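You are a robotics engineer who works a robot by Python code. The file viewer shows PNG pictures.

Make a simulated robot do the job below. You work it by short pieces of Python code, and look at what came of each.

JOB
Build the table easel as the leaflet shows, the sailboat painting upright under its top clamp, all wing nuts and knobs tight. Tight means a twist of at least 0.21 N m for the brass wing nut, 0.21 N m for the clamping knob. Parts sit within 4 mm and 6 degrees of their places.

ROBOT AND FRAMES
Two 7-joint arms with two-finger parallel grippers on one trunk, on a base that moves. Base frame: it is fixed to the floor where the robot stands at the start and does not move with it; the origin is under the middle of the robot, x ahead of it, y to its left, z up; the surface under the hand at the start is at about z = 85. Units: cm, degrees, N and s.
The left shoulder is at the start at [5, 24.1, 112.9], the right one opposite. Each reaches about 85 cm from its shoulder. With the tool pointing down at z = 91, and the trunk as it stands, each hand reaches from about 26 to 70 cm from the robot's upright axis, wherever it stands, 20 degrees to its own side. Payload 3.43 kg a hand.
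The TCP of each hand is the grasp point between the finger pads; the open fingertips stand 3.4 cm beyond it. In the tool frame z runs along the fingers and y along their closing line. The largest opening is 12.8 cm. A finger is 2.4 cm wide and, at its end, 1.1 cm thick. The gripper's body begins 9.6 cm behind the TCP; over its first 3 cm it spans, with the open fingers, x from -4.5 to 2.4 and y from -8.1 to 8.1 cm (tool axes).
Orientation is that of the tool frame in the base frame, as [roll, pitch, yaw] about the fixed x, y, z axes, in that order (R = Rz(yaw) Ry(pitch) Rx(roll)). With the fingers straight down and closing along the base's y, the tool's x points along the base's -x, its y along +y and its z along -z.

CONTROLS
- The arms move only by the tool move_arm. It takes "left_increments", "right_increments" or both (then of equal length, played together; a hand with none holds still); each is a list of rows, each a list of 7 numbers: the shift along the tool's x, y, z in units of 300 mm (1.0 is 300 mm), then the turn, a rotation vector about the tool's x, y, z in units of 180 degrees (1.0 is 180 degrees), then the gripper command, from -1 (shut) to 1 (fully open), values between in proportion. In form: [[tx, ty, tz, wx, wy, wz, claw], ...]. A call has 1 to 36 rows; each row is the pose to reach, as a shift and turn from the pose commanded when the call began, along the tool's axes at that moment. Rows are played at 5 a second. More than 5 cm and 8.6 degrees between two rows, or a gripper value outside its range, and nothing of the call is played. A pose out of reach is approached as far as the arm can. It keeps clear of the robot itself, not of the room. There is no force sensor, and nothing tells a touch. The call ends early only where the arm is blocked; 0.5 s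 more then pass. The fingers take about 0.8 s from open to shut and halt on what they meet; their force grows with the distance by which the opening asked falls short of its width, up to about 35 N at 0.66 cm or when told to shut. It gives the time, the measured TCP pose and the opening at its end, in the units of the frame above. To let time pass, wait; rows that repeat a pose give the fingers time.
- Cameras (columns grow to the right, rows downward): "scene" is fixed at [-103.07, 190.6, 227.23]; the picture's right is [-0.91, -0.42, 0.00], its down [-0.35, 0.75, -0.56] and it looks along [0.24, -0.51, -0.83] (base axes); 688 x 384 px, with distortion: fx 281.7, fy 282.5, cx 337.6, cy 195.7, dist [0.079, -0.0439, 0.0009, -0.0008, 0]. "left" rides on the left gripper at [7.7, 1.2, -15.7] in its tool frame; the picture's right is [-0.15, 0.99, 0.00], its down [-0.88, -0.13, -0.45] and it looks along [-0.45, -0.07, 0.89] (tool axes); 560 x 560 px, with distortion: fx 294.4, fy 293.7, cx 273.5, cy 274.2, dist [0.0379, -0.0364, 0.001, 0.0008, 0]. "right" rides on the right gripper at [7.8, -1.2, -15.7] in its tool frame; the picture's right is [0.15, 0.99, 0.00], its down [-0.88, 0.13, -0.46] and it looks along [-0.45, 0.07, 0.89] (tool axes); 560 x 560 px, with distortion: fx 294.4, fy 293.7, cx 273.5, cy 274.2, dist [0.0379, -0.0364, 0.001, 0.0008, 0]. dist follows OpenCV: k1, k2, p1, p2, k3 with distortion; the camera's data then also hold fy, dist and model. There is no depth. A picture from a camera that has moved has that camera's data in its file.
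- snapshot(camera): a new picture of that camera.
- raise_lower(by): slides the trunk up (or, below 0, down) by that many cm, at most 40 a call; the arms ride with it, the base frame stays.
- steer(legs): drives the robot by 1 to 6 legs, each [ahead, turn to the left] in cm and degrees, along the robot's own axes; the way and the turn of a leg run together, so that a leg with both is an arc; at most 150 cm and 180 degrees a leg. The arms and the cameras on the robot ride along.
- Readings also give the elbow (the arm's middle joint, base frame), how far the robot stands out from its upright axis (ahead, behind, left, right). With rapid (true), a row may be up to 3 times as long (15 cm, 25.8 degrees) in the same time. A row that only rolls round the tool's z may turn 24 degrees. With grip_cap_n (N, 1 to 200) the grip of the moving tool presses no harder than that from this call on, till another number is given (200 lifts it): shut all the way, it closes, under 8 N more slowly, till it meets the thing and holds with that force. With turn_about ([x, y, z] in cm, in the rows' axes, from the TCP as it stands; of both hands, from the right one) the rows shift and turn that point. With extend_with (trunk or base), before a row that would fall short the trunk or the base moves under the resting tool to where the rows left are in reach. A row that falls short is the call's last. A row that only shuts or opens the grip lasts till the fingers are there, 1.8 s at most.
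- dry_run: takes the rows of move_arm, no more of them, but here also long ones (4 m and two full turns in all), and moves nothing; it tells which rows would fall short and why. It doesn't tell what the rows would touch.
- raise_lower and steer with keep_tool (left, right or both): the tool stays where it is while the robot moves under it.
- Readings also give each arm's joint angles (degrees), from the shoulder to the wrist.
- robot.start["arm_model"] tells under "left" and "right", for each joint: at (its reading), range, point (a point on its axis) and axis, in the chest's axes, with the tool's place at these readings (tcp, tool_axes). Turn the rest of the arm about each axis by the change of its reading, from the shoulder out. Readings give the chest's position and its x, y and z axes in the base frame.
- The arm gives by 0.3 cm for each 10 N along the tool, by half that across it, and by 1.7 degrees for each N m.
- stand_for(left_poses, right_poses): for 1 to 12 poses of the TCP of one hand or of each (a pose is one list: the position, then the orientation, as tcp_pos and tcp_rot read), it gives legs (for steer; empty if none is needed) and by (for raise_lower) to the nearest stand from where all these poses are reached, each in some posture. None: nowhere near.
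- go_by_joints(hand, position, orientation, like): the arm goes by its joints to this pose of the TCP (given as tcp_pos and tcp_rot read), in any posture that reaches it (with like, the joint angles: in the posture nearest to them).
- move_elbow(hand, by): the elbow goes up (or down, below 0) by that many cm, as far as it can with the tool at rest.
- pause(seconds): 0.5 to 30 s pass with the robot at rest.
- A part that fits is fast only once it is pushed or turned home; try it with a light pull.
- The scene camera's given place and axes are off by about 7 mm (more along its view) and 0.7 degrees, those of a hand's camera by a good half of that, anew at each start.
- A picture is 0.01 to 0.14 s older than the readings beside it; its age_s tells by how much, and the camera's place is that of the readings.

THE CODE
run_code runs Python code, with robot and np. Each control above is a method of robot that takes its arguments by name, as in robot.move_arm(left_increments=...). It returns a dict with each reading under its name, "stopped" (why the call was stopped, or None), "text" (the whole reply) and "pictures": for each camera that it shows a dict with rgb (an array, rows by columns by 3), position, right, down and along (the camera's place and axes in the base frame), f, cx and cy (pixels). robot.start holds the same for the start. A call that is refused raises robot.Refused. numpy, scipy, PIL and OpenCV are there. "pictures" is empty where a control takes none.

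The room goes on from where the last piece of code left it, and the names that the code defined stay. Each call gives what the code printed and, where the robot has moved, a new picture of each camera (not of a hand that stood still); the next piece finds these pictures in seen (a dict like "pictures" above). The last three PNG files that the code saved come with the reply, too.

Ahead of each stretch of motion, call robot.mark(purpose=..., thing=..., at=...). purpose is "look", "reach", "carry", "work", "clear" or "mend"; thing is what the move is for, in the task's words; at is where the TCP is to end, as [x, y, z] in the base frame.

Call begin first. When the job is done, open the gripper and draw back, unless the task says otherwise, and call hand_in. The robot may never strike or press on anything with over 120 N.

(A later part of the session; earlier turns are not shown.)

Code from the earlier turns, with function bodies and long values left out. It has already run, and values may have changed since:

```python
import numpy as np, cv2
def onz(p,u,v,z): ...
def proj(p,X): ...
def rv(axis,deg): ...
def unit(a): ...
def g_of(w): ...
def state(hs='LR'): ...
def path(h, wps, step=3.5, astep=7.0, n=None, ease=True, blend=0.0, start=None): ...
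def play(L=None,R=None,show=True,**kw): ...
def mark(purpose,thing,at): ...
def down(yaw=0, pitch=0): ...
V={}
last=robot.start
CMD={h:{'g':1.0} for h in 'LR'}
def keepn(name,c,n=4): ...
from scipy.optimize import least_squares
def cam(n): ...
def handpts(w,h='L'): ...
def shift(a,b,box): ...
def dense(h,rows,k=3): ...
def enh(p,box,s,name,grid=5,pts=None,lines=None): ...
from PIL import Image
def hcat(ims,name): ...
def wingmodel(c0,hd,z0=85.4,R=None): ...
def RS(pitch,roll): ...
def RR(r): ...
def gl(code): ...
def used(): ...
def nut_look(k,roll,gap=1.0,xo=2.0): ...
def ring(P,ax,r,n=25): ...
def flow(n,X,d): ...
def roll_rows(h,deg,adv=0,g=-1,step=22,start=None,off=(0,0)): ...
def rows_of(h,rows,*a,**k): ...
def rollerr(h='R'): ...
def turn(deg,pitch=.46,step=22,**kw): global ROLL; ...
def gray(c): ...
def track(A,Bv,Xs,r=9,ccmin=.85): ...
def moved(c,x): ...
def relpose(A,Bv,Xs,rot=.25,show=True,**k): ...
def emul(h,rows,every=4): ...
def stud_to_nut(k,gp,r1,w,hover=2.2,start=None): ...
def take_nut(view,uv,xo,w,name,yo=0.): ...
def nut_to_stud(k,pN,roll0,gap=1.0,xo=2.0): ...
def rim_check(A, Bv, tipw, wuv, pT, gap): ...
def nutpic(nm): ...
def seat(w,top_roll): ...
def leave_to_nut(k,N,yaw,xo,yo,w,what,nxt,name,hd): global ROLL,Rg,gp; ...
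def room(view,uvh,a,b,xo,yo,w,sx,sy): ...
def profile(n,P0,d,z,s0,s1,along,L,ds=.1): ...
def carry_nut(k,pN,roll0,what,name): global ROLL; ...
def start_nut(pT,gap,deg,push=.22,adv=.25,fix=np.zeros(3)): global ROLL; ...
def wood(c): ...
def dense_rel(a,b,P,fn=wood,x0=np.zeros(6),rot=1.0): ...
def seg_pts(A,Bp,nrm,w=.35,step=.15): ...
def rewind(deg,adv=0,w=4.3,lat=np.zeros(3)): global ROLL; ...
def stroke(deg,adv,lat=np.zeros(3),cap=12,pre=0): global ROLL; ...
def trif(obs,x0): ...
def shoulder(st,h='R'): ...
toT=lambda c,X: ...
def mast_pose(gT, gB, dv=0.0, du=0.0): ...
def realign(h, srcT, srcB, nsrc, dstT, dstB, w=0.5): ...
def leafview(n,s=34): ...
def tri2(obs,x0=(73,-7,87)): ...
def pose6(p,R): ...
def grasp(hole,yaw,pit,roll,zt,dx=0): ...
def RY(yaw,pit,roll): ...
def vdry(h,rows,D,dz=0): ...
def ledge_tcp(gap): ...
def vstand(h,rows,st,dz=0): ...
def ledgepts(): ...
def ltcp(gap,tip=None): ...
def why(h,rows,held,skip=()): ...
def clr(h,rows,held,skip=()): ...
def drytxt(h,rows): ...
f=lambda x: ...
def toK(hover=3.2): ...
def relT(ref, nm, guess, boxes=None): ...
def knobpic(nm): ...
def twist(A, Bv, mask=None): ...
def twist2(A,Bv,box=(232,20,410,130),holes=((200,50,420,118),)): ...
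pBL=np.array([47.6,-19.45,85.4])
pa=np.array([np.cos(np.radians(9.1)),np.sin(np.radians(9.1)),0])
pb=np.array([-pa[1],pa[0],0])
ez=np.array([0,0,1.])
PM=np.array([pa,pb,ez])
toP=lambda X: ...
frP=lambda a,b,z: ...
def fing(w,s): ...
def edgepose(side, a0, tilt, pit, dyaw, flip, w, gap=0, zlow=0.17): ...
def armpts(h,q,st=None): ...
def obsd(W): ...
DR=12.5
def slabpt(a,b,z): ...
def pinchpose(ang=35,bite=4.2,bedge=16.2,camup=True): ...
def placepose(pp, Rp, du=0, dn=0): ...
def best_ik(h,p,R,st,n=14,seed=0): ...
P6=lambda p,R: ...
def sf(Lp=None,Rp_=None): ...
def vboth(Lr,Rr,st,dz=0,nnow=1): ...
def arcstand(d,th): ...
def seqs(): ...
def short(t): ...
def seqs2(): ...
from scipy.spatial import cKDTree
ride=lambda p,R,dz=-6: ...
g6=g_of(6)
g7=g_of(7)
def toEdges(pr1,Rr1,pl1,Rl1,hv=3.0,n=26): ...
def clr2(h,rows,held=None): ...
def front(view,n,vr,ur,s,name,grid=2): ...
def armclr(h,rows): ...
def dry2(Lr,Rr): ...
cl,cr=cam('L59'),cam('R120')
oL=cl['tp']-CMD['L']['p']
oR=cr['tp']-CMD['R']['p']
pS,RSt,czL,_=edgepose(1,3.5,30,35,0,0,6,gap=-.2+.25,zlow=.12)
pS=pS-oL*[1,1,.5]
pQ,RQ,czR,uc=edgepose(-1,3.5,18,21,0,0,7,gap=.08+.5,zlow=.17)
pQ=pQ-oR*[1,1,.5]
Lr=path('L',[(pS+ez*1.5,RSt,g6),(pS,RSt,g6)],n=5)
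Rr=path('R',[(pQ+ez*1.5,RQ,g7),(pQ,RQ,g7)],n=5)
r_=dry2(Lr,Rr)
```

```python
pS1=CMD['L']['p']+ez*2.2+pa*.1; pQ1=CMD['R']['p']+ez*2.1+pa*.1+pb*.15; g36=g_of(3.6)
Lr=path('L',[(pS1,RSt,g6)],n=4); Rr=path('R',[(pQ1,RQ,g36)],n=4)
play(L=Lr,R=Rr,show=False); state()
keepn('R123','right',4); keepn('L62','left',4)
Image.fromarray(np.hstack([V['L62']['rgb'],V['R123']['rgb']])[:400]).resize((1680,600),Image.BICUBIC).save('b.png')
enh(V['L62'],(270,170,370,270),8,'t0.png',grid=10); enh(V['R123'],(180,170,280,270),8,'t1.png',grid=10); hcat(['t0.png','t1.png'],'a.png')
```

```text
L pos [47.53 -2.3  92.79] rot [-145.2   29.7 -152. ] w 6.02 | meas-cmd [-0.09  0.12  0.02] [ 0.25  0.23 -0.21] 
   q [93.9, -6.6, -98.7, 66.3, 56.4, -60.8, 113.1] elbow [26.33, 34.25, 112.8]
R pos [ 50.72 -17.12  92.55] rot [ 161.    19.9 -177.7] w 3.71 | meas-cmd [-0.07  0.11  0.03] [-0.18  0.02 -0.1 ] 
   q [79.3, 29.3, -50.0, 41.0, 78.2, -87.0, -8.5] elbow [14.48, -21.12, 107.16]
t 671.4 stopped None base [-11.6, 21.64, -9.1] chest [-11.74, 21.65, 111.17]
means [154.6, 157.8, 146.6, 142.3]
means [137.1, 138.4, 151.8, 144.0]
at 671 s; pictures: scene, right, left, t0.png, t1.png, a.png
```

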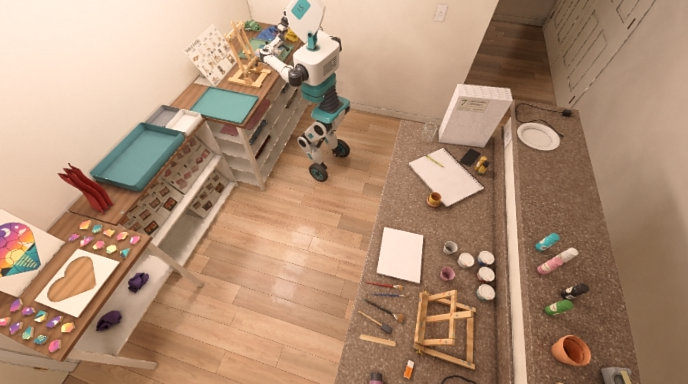

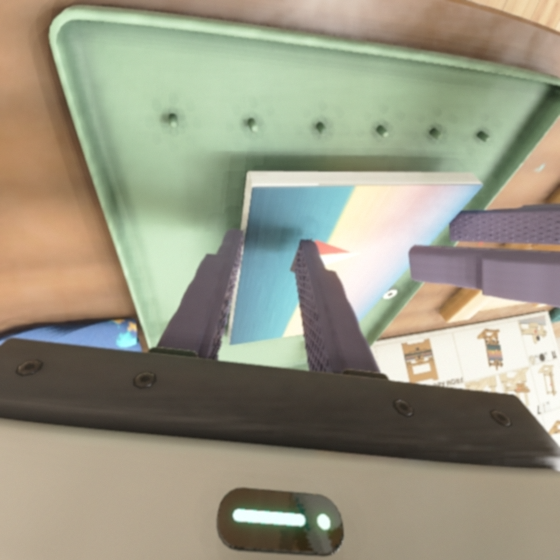

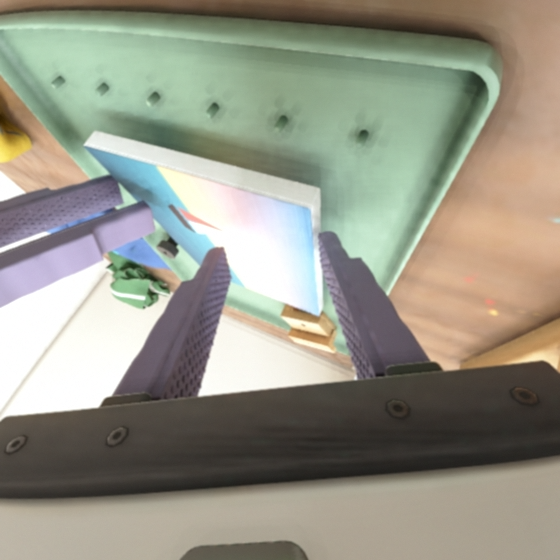

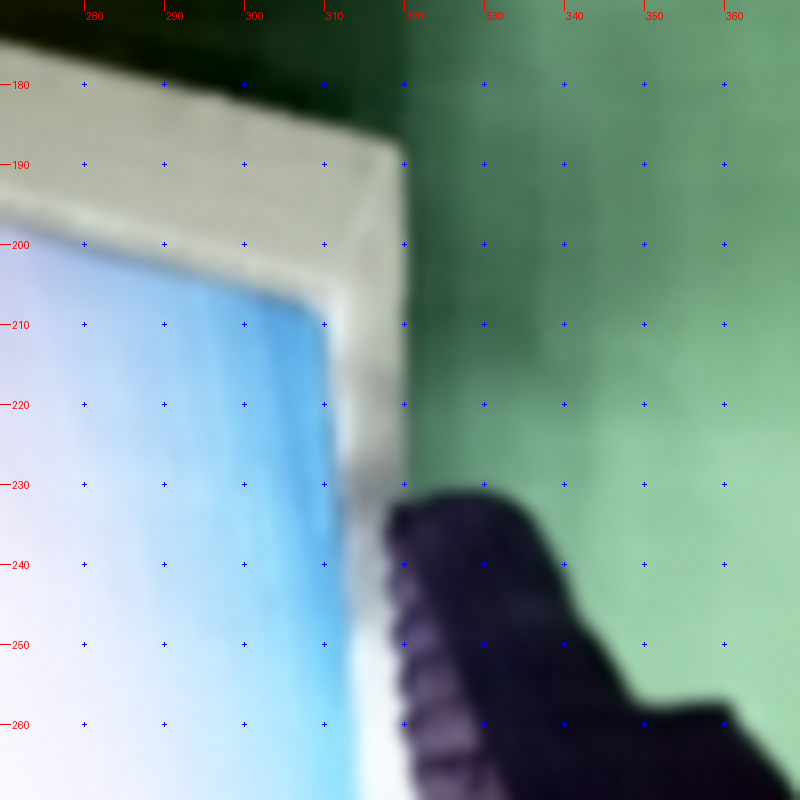

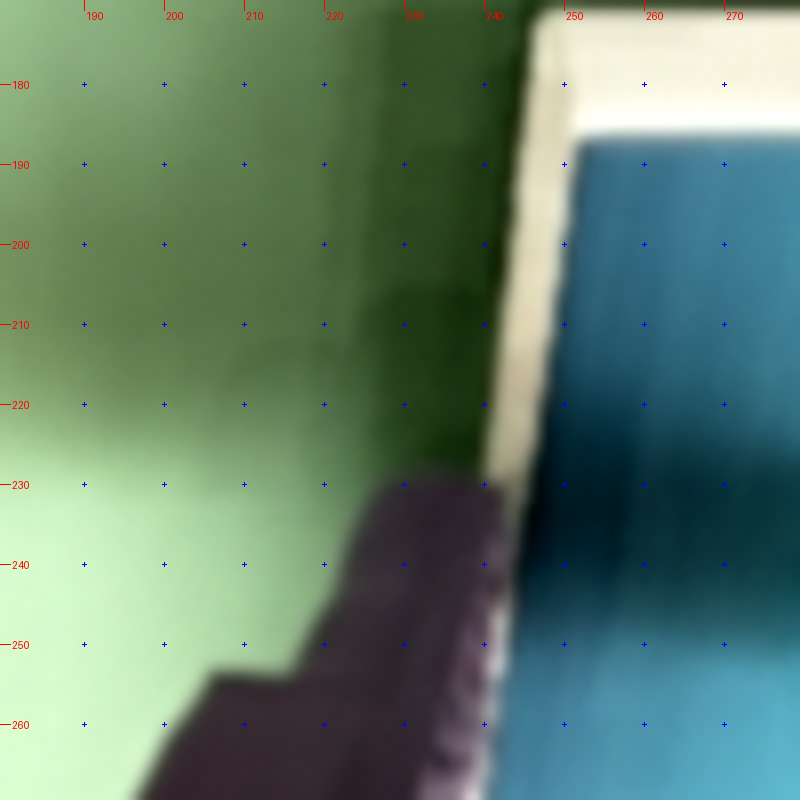

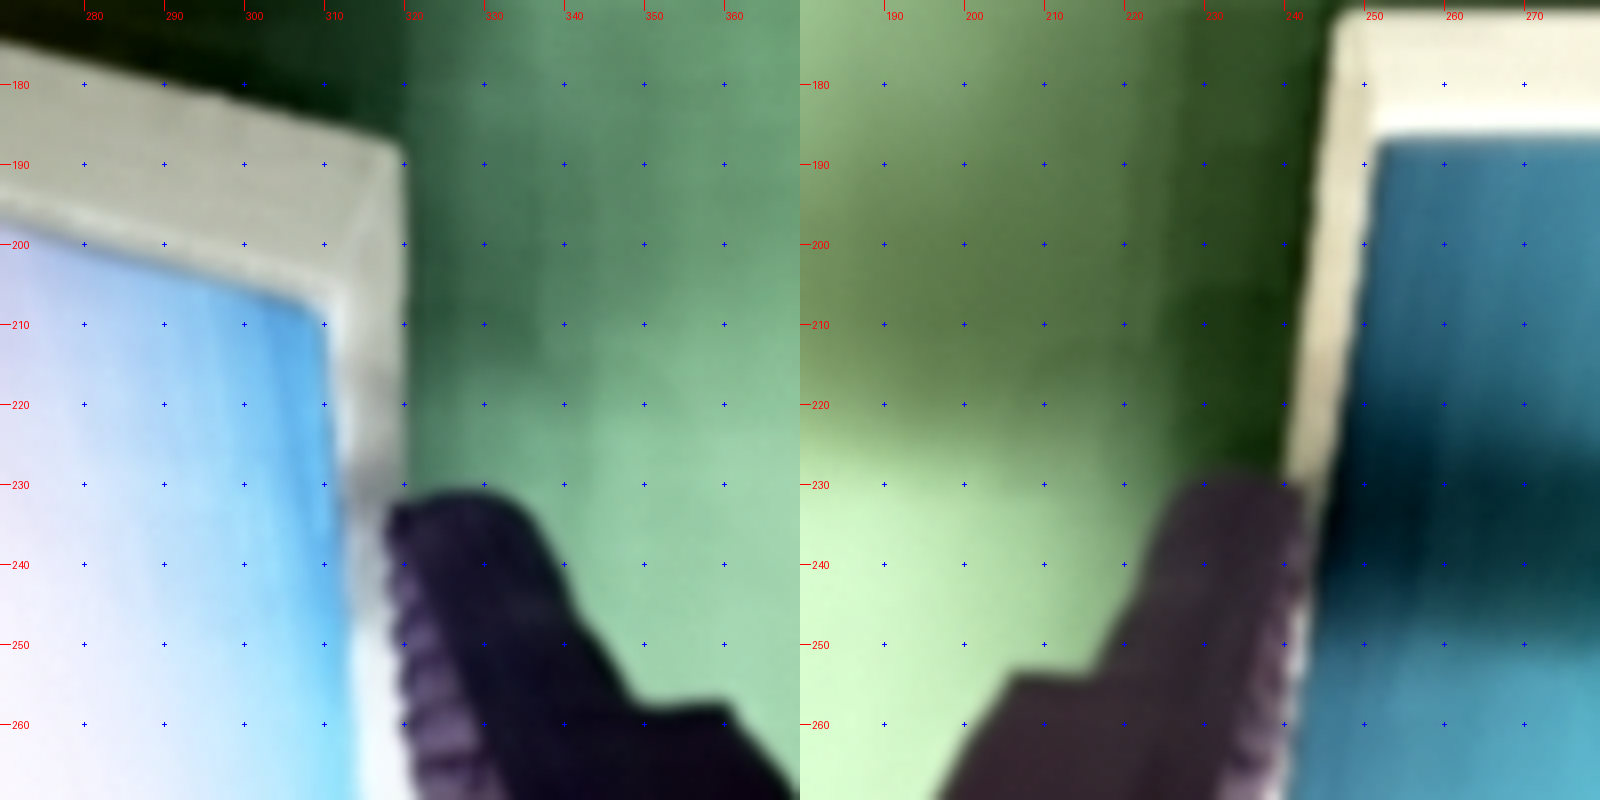

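```python
d1=-pa*(DR-.6); d2=-pa*DR-ez*.5
Lr=path('L',[(pS1+d1,RSt,g6),(pS1+d2,RSt,g6)],n=12,blend=.3); Rr=path('R',[(pQ1+d1,RQ,g36),(pQ1+d2,RQ,g36)],n=12,blend=.3)
print(np.array([a[0]-pS1 for a in Lr]).round(1).T, np.abs(np.array([a[0]-pS1-b[0]+pQ1 for a,b in zip(Lr,Rr)])).max())
r_=dry2(Lr,Rr); print(r_)
if r_=='ok':
    play(L=Lr,R=Rr,show=False); state()
    keepn('R124','right',4); keepn('L63','left',4)
    Image.fromarray(np.hstack([V['L63']['rgb'],V['R124']['rgb']])[:400]).resize((1680,600),Image.BICUBIC).save('b.png')
```

```text
[[ -0.6  -1.8  -3.   -4.2  -5.3  -6.5  -7.7  -8.9 -10.1 -11.3 -12.  -12.3]
 [ -0.1  -0.3  -0.5  -0.7  -0.9  -1.   -1.2  -1.4  -1.6  -1.8  -1.9  -2. ]
 [  0.    0.    0.    0.    0.    0.    0.    0.    0.   -0.1  -0.2  -0.5]] 7.105427357601002e-15
ok
L pos [35.22 -4.18 92.37] rot [-144.9   29.8 -152. ] w 5.98 | meas-cmd [-0.05  0.21  0.1 ] [ 0.07  0.02 -0.36] 
   q [96.8, -10.3, -99.5, 85.3, 52.1, -73.5, 133.0] elbow [25.25, 32.56, 114.07]
R pos [ 38.58 -19.18  92.23] rot [ 160.7   20.  -177.7] w 3.62 | meas-cmd [0.13 0.03 0.21] [ 0.11 -0.07  0.  ] 
   q [62.7, 54.6, -43.7, 82.7, 87.3, -88.3, 6.2] elbow [3.08, -29.99, 103.27]
t 674.6 stopped None base [-11.6, 21.64, -9.1] chest [-11.76, 21.61, 110.79]
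means [141.4, 131.4, 145.6, 147.1]
means [133.0, 145.6, 142.1, 147.4]
at 675 s; pictures: scene, right, left, b.png
```

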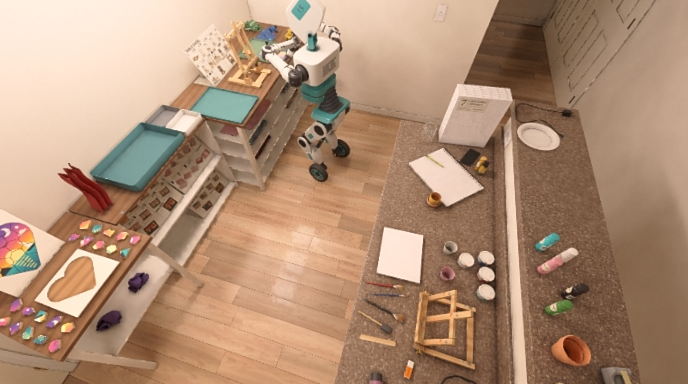

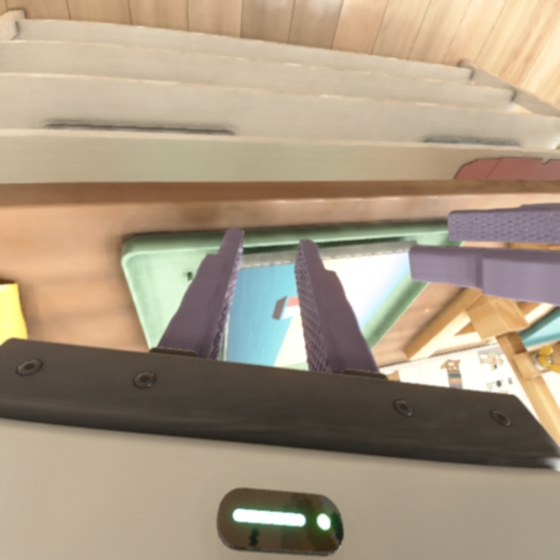

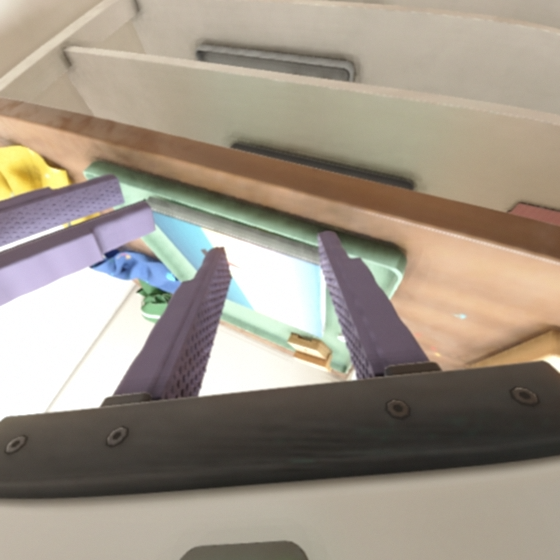

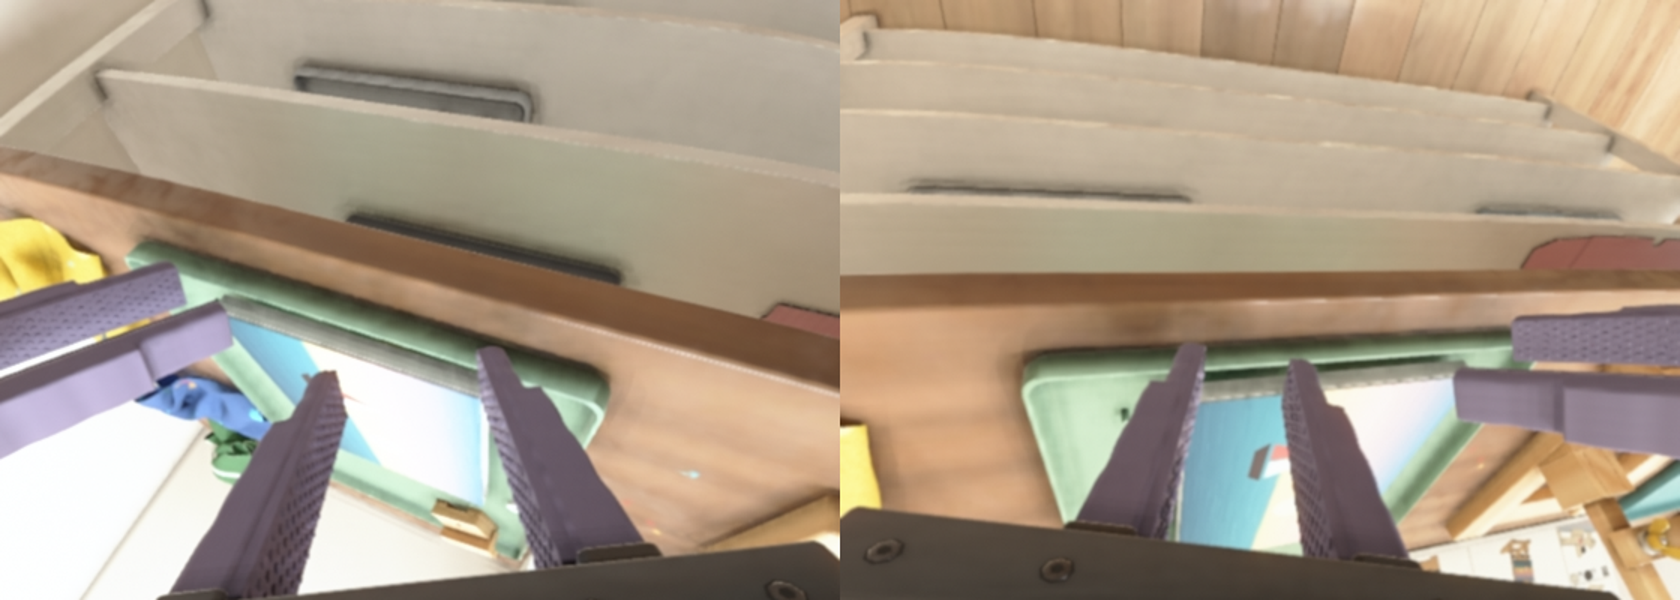

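```python
enh(V['L63'],(130,165,410,385),5,'a.png',grid=10); enh(V['R124'],(170,215,460,385),5,'b.png',grid=10)
```

```text
at 675 s; pictures: a.png, b.png
```

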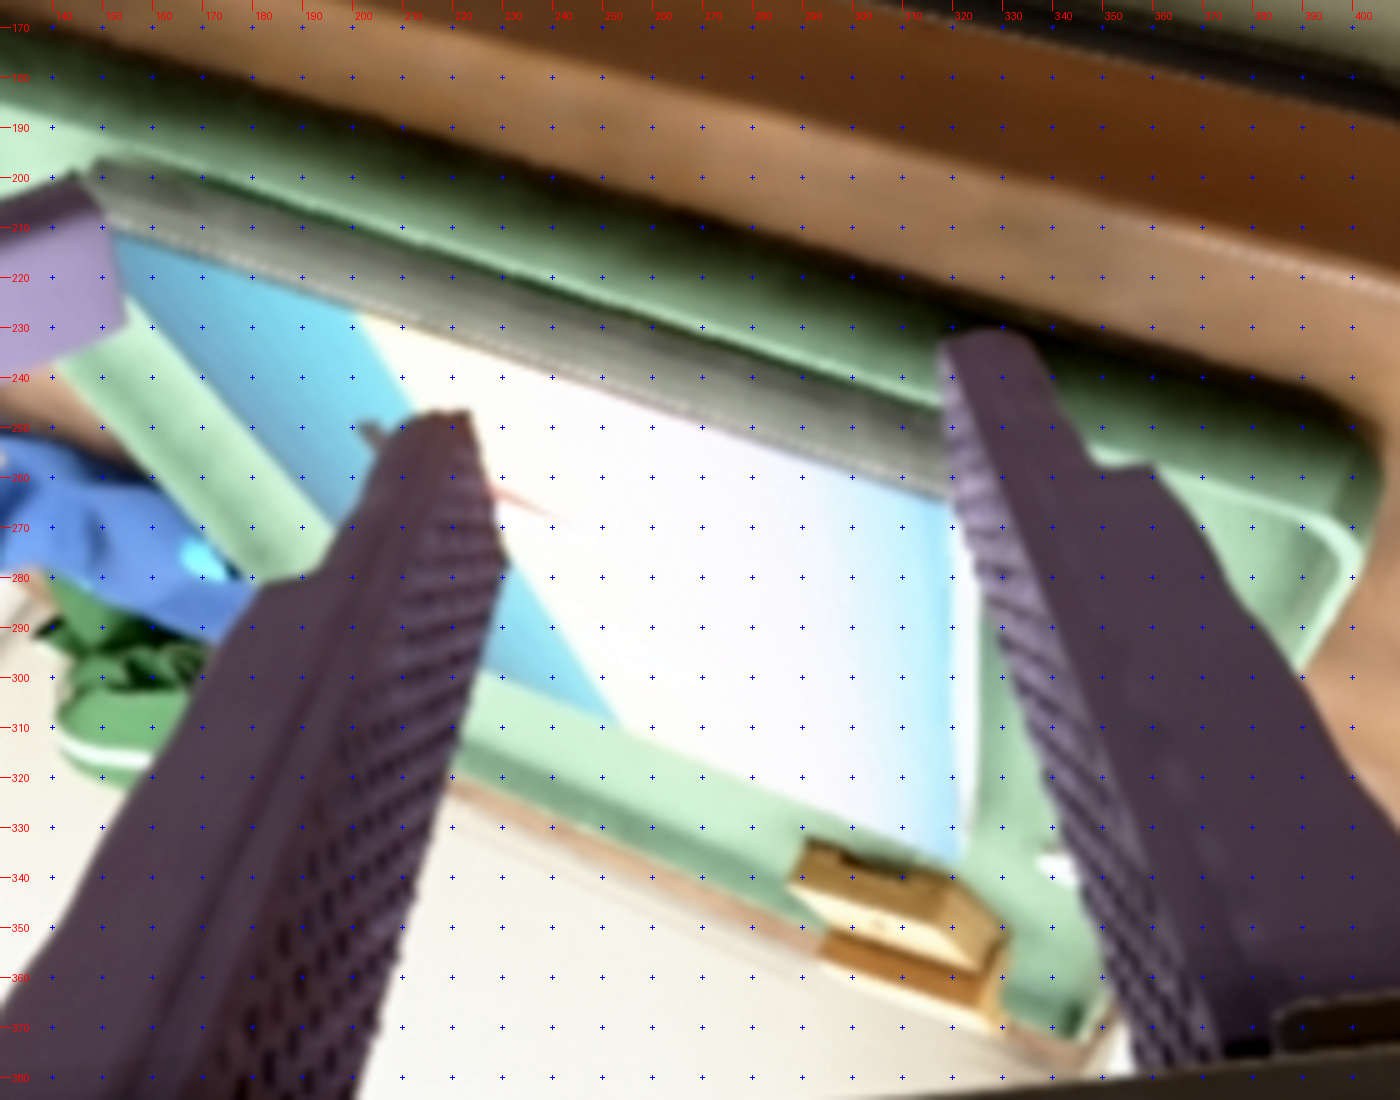

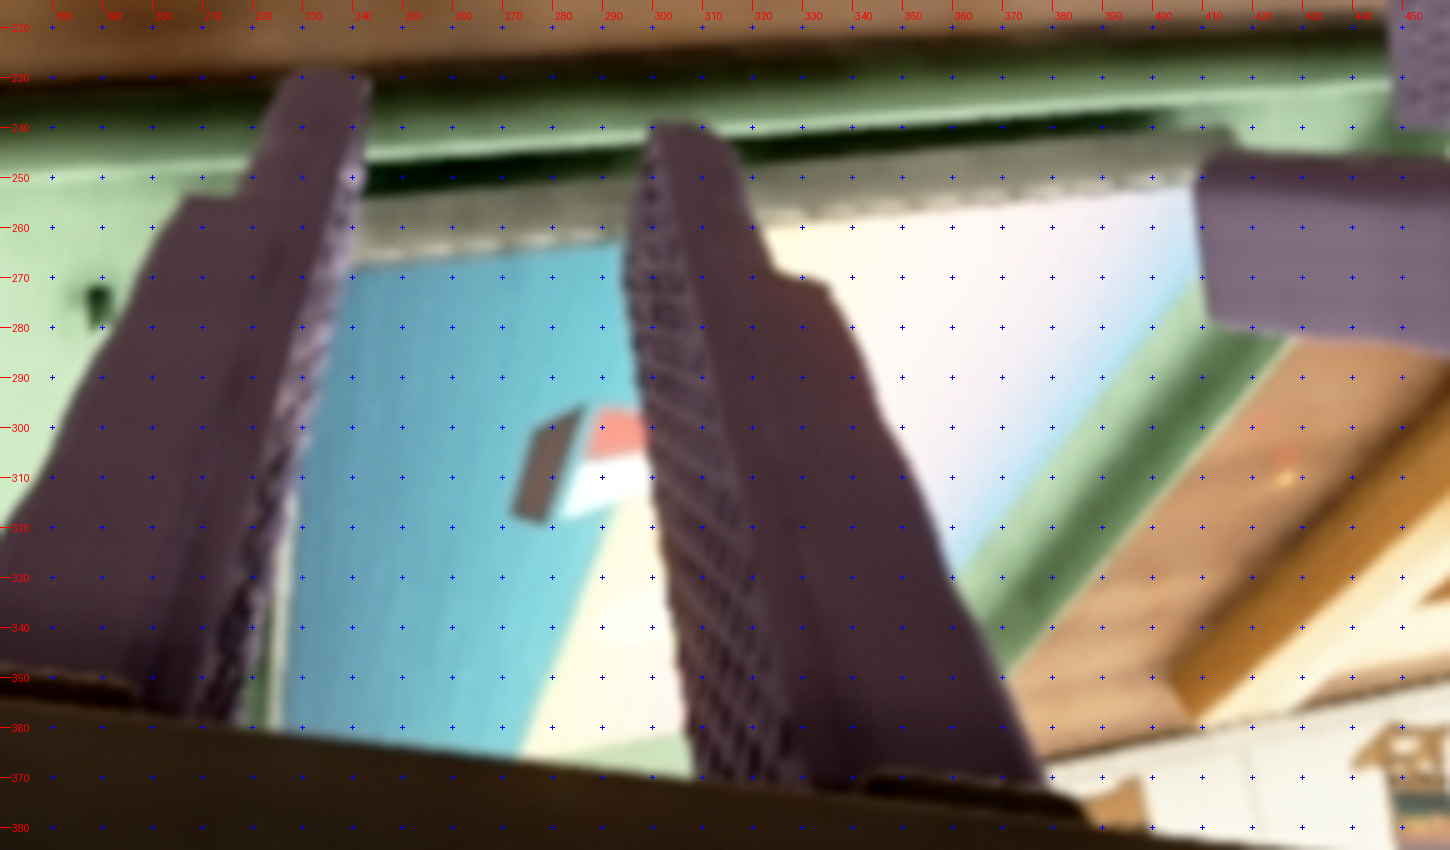

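```python
cl,cr=cam('L63'),cam('R124')
LA,LB=22.7,17.6
# horizon position from the earlier flat pictures
hb=toP(onz(cam('R120'),319.5,162.5,86.8))[1]; print('horizon b',hb, toP(onz(cam('L59'),173.5,132,86.8)))
def slabX(x,a,b,z):
    Rw=rv(ez,x[2])@rv(pb,x[3]); return frP(x[0],x[1],0)+Rw@(pa*(a-LA)+pb*b+ez*z)
def lined(c,P0,P1,uv):
    u=proj(c,[P0+(P1-P0)*t for t in np.linspace(-.1,1.1,200)]); i=np.linalg.norm(u-uv,axis=1).argmin(); i=min(max(i,1),198); t=unit(u[i+1]-u[i-1]); d=np.array(uv)-u[i]; return t[0]*d[1]-t[1]*d[0]
def fitslab(obs,x0):
    f=lambda x:np.array([lined(c,slabX(x,*e0),slabX(x,*e1),uv) for c,e0,e1,uv in obs]); s=least_squares(f,x0,diff_step=1e-3,x_scale=1); return s
NE=((.1,0,1.4),(.1,LB,1.4)); FE=((LA,0,1.4),(LA,LB,1.4)); SE=((0,.1,1.4),(LA,.1,1.4)); TE=((0,LB-.1,1.4),(LA,LB-.1,1.4)); NU=((0,0,0.05),(0,LB,0.05))
obs=[(cl,*NE,(160,214)),(cl,*NE,(240,238.7)),(cl,*NE,(315,265.5)),(cl,*FE,(230,300.5)),(cl,*FE,(280,320.5)),(cl,*FE,(318,336)),(cl,*TE,(319.5,280)),(cl,*TE,(321,330)),(cl,*SE,(170,241)),(cl,*SE,(194,268)),
     (cr,*NE,(245,267.3)),(cr,*NE,(330,259.3)),(cr,*NE,(400,252.3)),(cr,*FE,(280,365)),(cr,*FE,(303,362)),(cr,*SE,(229,320)),(cr,*SE,(226.5,355)),(cr,*TE,(400,279)),(cr,*TE,(364,324)),(cr,*NU,(250,253.5)),(cr,*NU,(400,240.5))]
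s=fitslab(obs,[18,.3,-1,3]); print(s.x,s.fun.round(1))
xs=s.x; print('near edge',toP(slabX(xs,0,0,0)),toP(slabX(xs,0,LB,0)))
print('rim',toP(onz(cr,260,245,86.8)),toP(onz(cr,430,233,86.8)),toP(onz(cl,250,224,86.8)), 'peg',toP(onz(cr,188,280,86.5)),toP(onz(cr,189,272,85.4)))
```

```text
horizon b 6.674926724077032 [0.18 6.82 1.4 ]
[17.72  0.41 -0.2   2.89] [ 0.8 -1.   0.8  1.8  1.5  1.5 -0.6 -0.6  1.6  1.5 -0.8 -0.5 -0.8  0.6  2.   0.5  0.  -0.4 -0.5 -0.1 -0.5]
near edge [-4.95  0.49  1.14] [-4.88 18.09  1.14]
rim [-6.    2.78  1.4 ] [-5.81 18.97  1.4 ] [-5.71 11.67  1.4 ] peg [-2.37 -2.82  1.1 ] [-2.11 -2.68  0.  ]
at 675 s; pictures: none, as the robot has not moved
```

```python
oL=cl['tp']-CMD['L']['p']; oR=cr['tp']-CMD['R']['p']; print(oL,oR)
def edgepose2(side,a_,b_,zc,tilt,pit,w):
    R=rv([0,0,1],9.1)@rv([1,0,0],-side*tilt)@down(0,pit); Rp=PM@R; F=[fing(w,s)@Rp.T for s in (1,-1)]; lo=int(F[1][:,2].min()<F[0][:,2].min()); Fl=F[lo]
    cp=Fl[np.argmin(side*Fl[:,1]+1e-3*Fl[:,2])]; off=np.array([a_,b_,zc])-cp; return pBL+off@PM,R
pS,RSt=edgepose2(1,-1.0,18.07+.25-.13,1.32,30,35,6); pQ,RQ=edgepose2(-1,-1.0,.47-.45-.08,1.15,18,21,9); g9=g_of(9)
print(pS,pQ,cKDTree(pS+handpts(6,'L')@RSt.T).query(pQ+handpts(9,'R')@RQ.T)[0].min())
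pL0,pR0=CMD['L']['p'].copy(),CMD['R']['p'].copy()
Lr=path('L',[(pL0+ez*1.3+pb*.5,RSt,g6),(pS+ez*1.9+pb*.3-pa*1.5,RSt,g6),(pS,RSt,g6)],n=9,blend=1.0)
Rr=path('R',[(pR0+ez*1.5+pb*.8,RQ,g_of(7)),(pQ+ez*2.1-pb*.3-pa*1.5,RQ,g9),(pQ,RQ,g9)],n=9,blend=1.0)
for h,rows in (('L',Lr),('R',Rr)):
    o=[]
    for p,R,g in dense(h,rows):
        F=toP(p+np.vstack([fing((g+1)*6.4,s) for s in (1,-1)])@R.T); m=np.abs(F[:,0]+6.25)<.4
        ins=(F[:,0]>-5.1)&(F[:,1]>.35)&(F[:,1]<18.15)
        o.append((F[m,2].min() if m.any() else 9, (F[ins,2]-(2.54-(F[ins,0]+4.95)*.05)).min() if ins.any() else 9))
    print(h,'over rim / over slab',np.array(o).min(0))
r_=dry2(Lr,Rr); print(r_)
if r_=='ok':
    mark('mend','sailboat painting',list(pQ)); play(L=Lr,R=Rr,show=False); state()
    keepn('R125','right',4); keepn('L64','left',4)
    enh(V['L64'],(270,170,370,270),8,'t0.png',grid=10); enh(V['R125'],(160,165,260,265),8,'t1.png',grid=10); hcat(['t0.png','t1.png'],'a.png')
```

```text
[-0.04  0.12  0.06] [0.08 0.04 0.09]
[42.92 -2.65 91.23] [ 46.02 -16.56  91.37] 2.281880910038053
L over rim / over slab [2.76 1.98]
R over rim / over slab [2.96 1.59]
ok
L pos [42.89 -2.34 91.21] rot [-144.9   29.8 -152. ] w 5.98 | meas-cmd [-0.03  0.31 -0.02] [ 0.07  0.02 -0.36] 
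   q [93.7, -5.8, -100.2, 76.6, 52.0, -65.0, 122.9] elbow [26.41, 34.88, 112.71]
R pos [ 46.09 -16.54  91.56] rot [ 161.1   19.8 -177.4] w 9.01 | meas-cmd [0.07 0.02 0.19] [-0.28  0.12  0.17] 
   q [70.6, 39.4, -47.7, 63.0, 80.4, -87.8, 1.0] elbow [10.24, -25.0, 103.52]
t 677.1 stopped None base [-11.6, 21.64, -9.1] chest [-11.69, 21.65, 111.09]
means [141.1, 154.9, 149.6, 156.0]
means [138.0, 136.9, 142.3, 135.1]
at 677 s; pictures: scene, right, left, t0.png, t1.png, a.png
```

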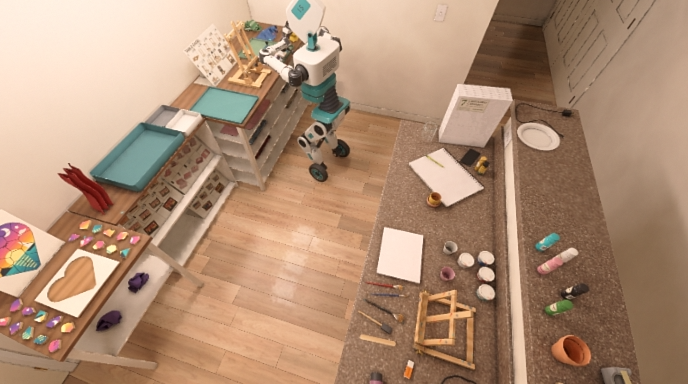

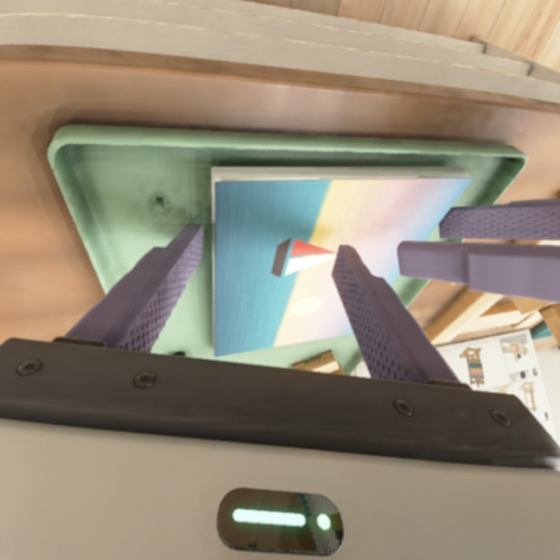

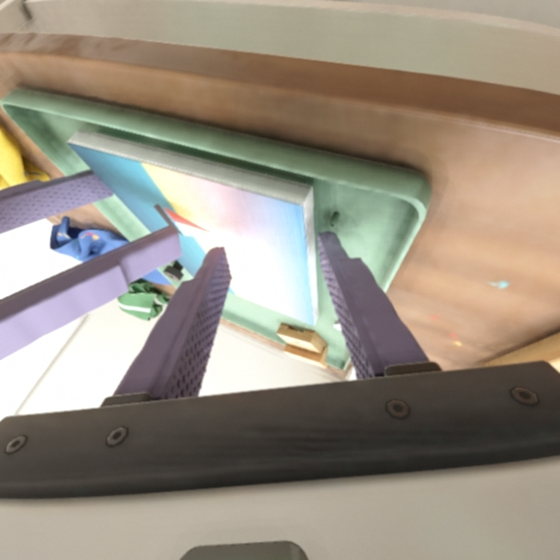

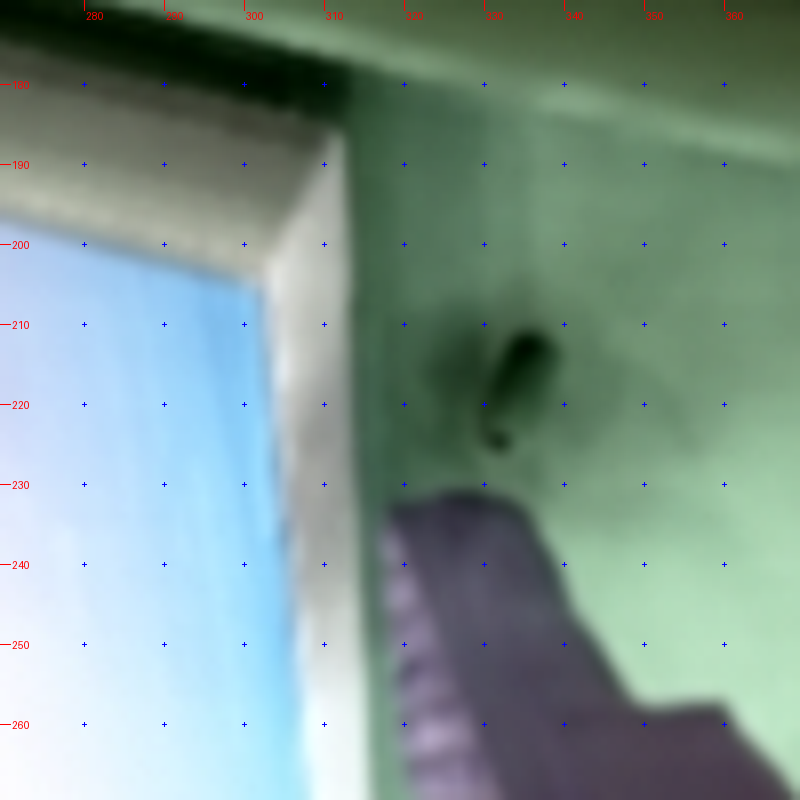

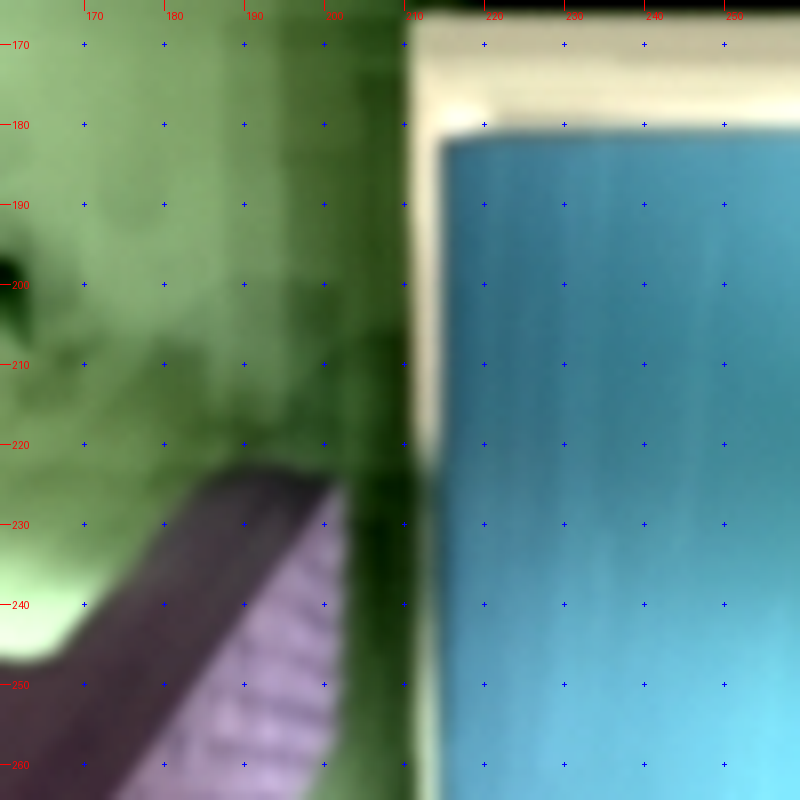

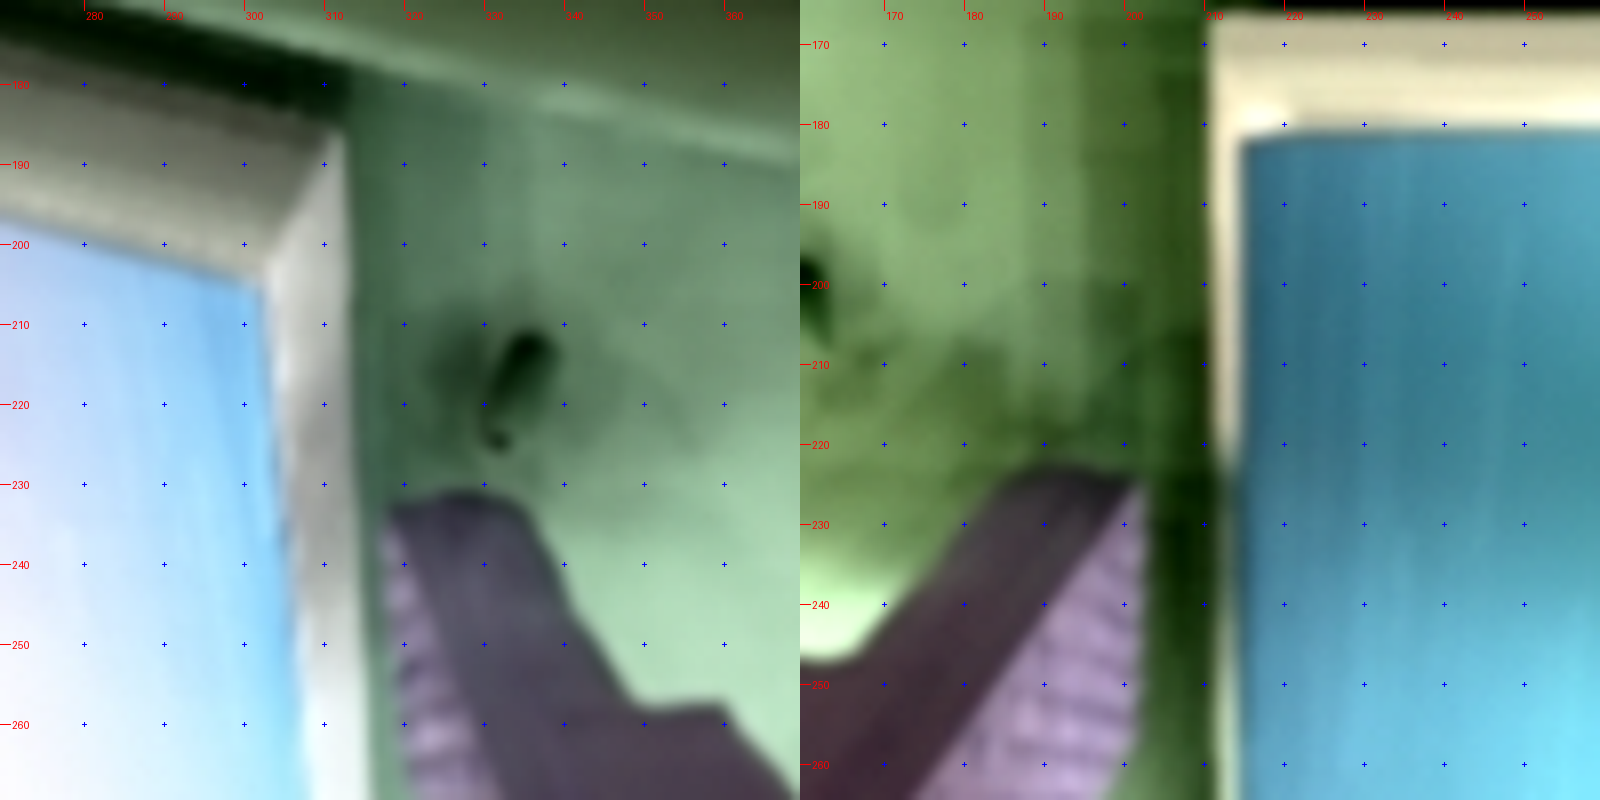

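```python
pQ2=CMD['R']['p']+pb*.35-ez*.2
play(R=[(pQ2,RQ,g9),(pQ2,RQ,g_of(3.0))],show=False,grip_cap_n=10); state()
keepn('R126','right',3); keepn('L65','left',3)
wq=last['right_gripper_width']
if 3.6<wq<7.5:
    pS1=CMD['L']['p']+ez*1.5+pa*.08; pQ1=CMD['R']['p']+ez*1.35+pa*.08; gq=g_of(3.0)
    play(L=path('L',[(pS1,RSt,g6)],n=3),R=path('R',[(pQ1,RQ,gq)],n=3),show=False); state()
    keepn('R127','right',4); keepn('L66','left',4)
    enh(V['L66'],(270,170,370,270),8,'t0.png',grid=10); enh(V['R127'],(180,165,280,265),8,'t1.png',grid=10); hcat(['t0.png','t1.png'],'a.png')
```

```text
L pos [42.83 -2.27 91.13] rot [-145.4   29.9 -152.1] w 6.03 | meas-cmd [-0.09  0.38 -0.1 ] [ 0.5   0.13 -0.21] 
   q [93.9, -5.9, -100.3, 76.5, 52.3, -65.4, 122.7] elbow [26.41, 34.88, 112.71]
R pos [ 46.17 -16.51  91.12] rot [ 161.2   20.  -177.6] w 3.13 | meas-cmd [ 0.2  -0.3  -0.05] [-0.36 -0.09 -0.07] 
   q [69.9, 39.6, -47.4, 64.0, 80.0, -87.4, 1.8] elbow [9.84, -24.98, 103.62]
t 682.0 stopped None base [-11.6, 21.65, -9.1] chest [-11.69, 21.65, 111.09]
means [132.6, 152.1, 133.0]
means [135.9, 139.8, 146.2]
at 682 s; pictures: scene, right
```

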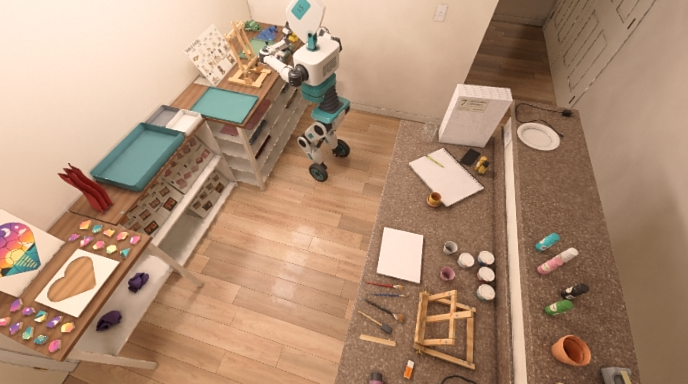

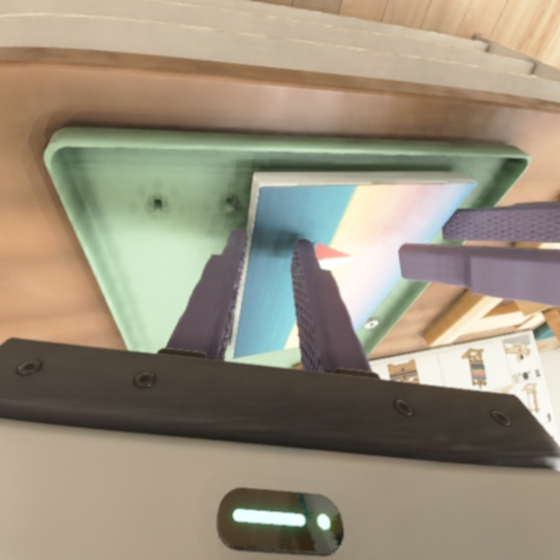

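```python
enh(V['L65'],(270,170,370,270),8,'t0.png',grid=10); enh(V['R126'],(200,160,320,270),7,'t1.png',grid=10); hcat(['t0.png','t1.png'],'a.png')
Image.fromarray(np.hstack([V['L64']['rgb'][60:400],V['L65']['rgb'][60:400]])).resize((1680,510),Image.BICUBIC).save('b.png')
print('left cam vs tray',shift(V['L64'],V['L65'],(330,140,440,225)),'right cam vs tray',shift(V['R125'],V['R126'],(40,115,150,220)))
```

```text
left cam vs tray (array([-3.29, -1.88], dtype=float32), 0.989) right cam vs tray (array([-2.92,  2.79], dtype=float32), 0.971)
at 682 s; pictures: t1.png, a.png, b.png
```

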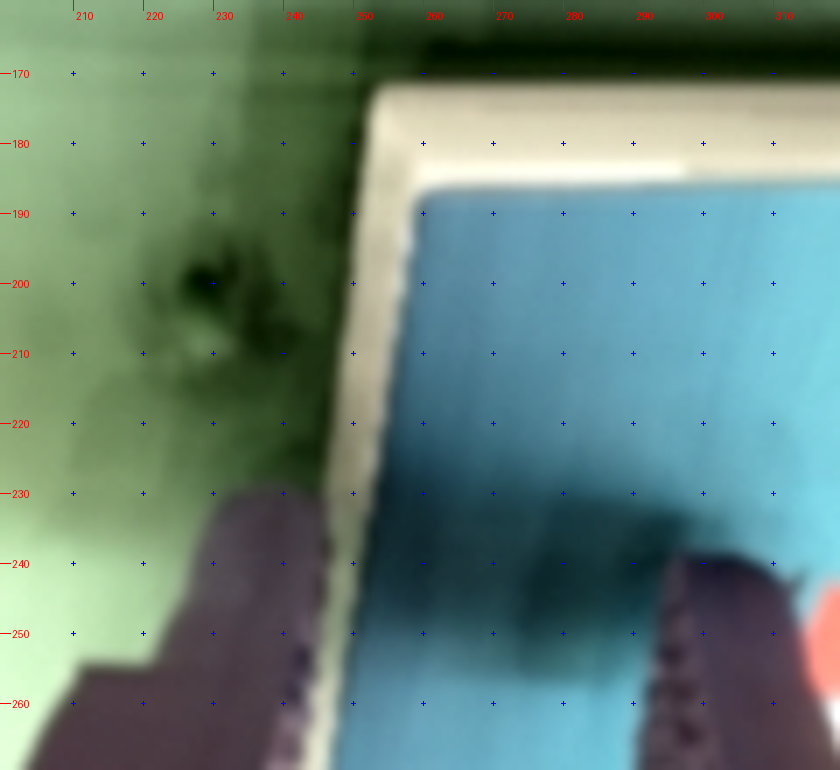

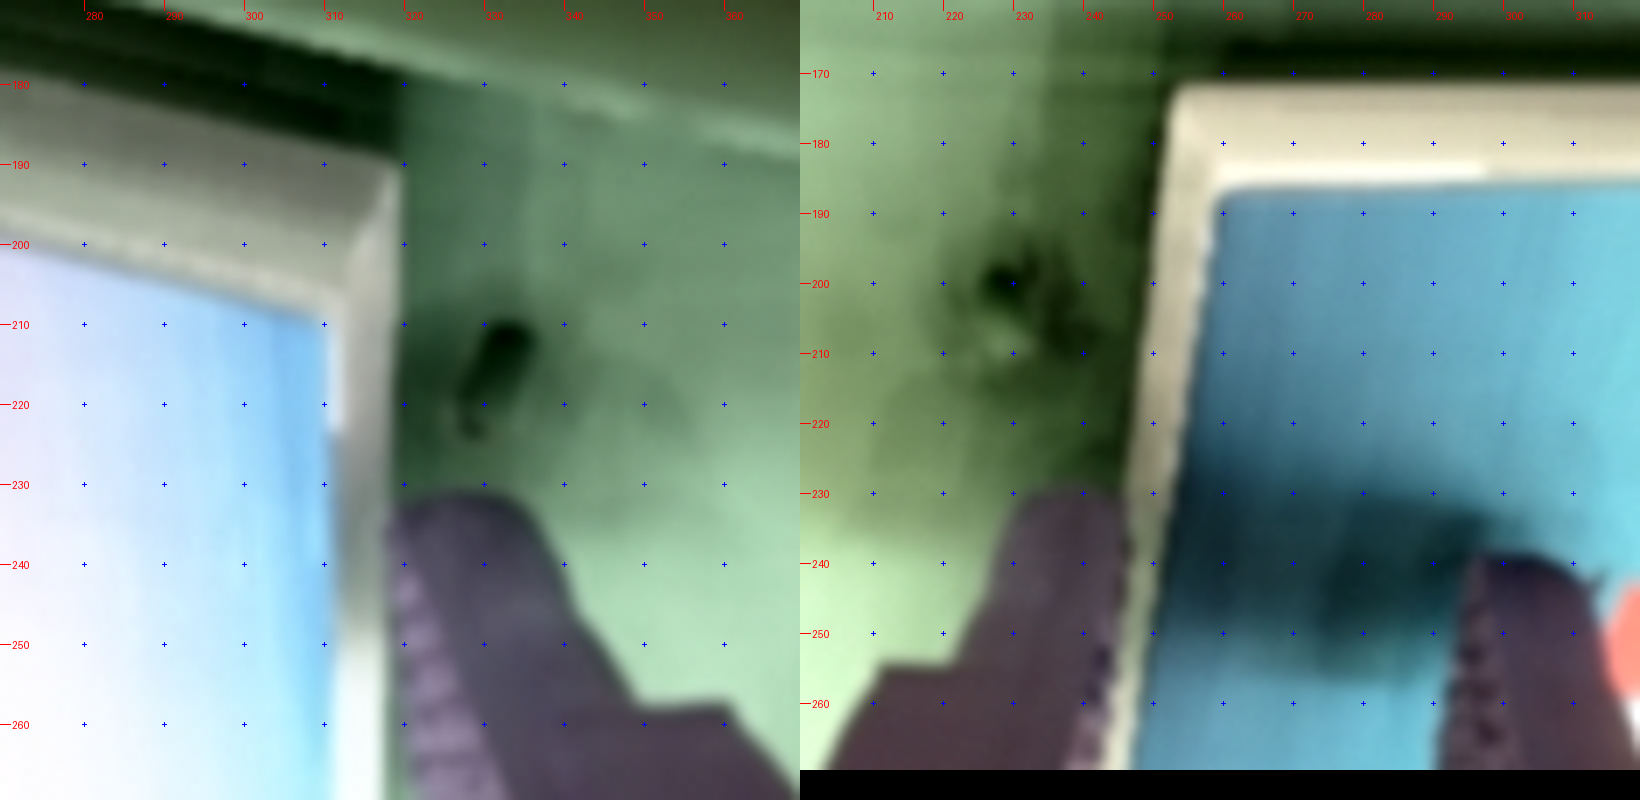

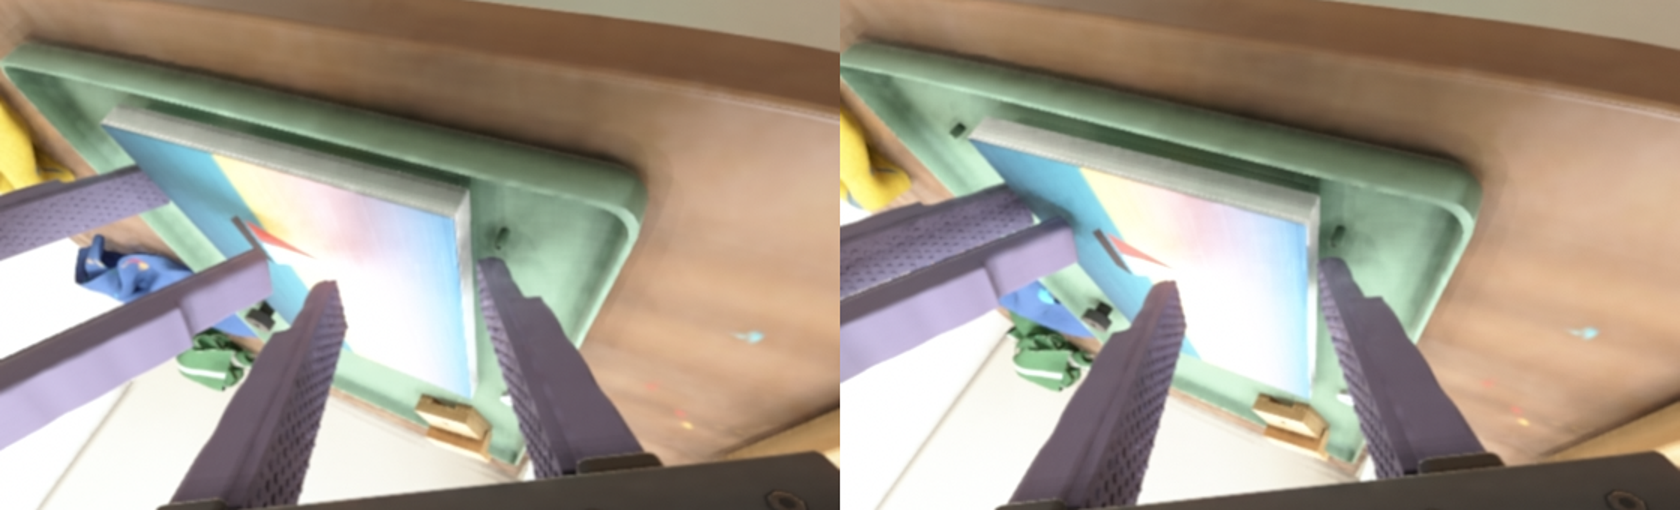

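```python
enh(V['R125'],(445,155,495,205),8,'t0.png'); enh(V['R126'],(445,155,495,205),8,'t1.png'); enh(V['L64'],(55,55,105,105),8,'t2.png'); enh(V['L65'],(60,60,110,110),8,'t3.png'); hcat(['t0.png','t1.png','t2.png','t3.png'],'a.png')
Image.fromarray(np.vstack([V['R125']['rgb'][110:380,30:560],V['R126']['rgb'][110:380,30:560]])).resize((1325,1350),Image.BICUBIC).save('b.png')
```

```text
at 682 s; pictures: t3.png, a.png, b.png
```

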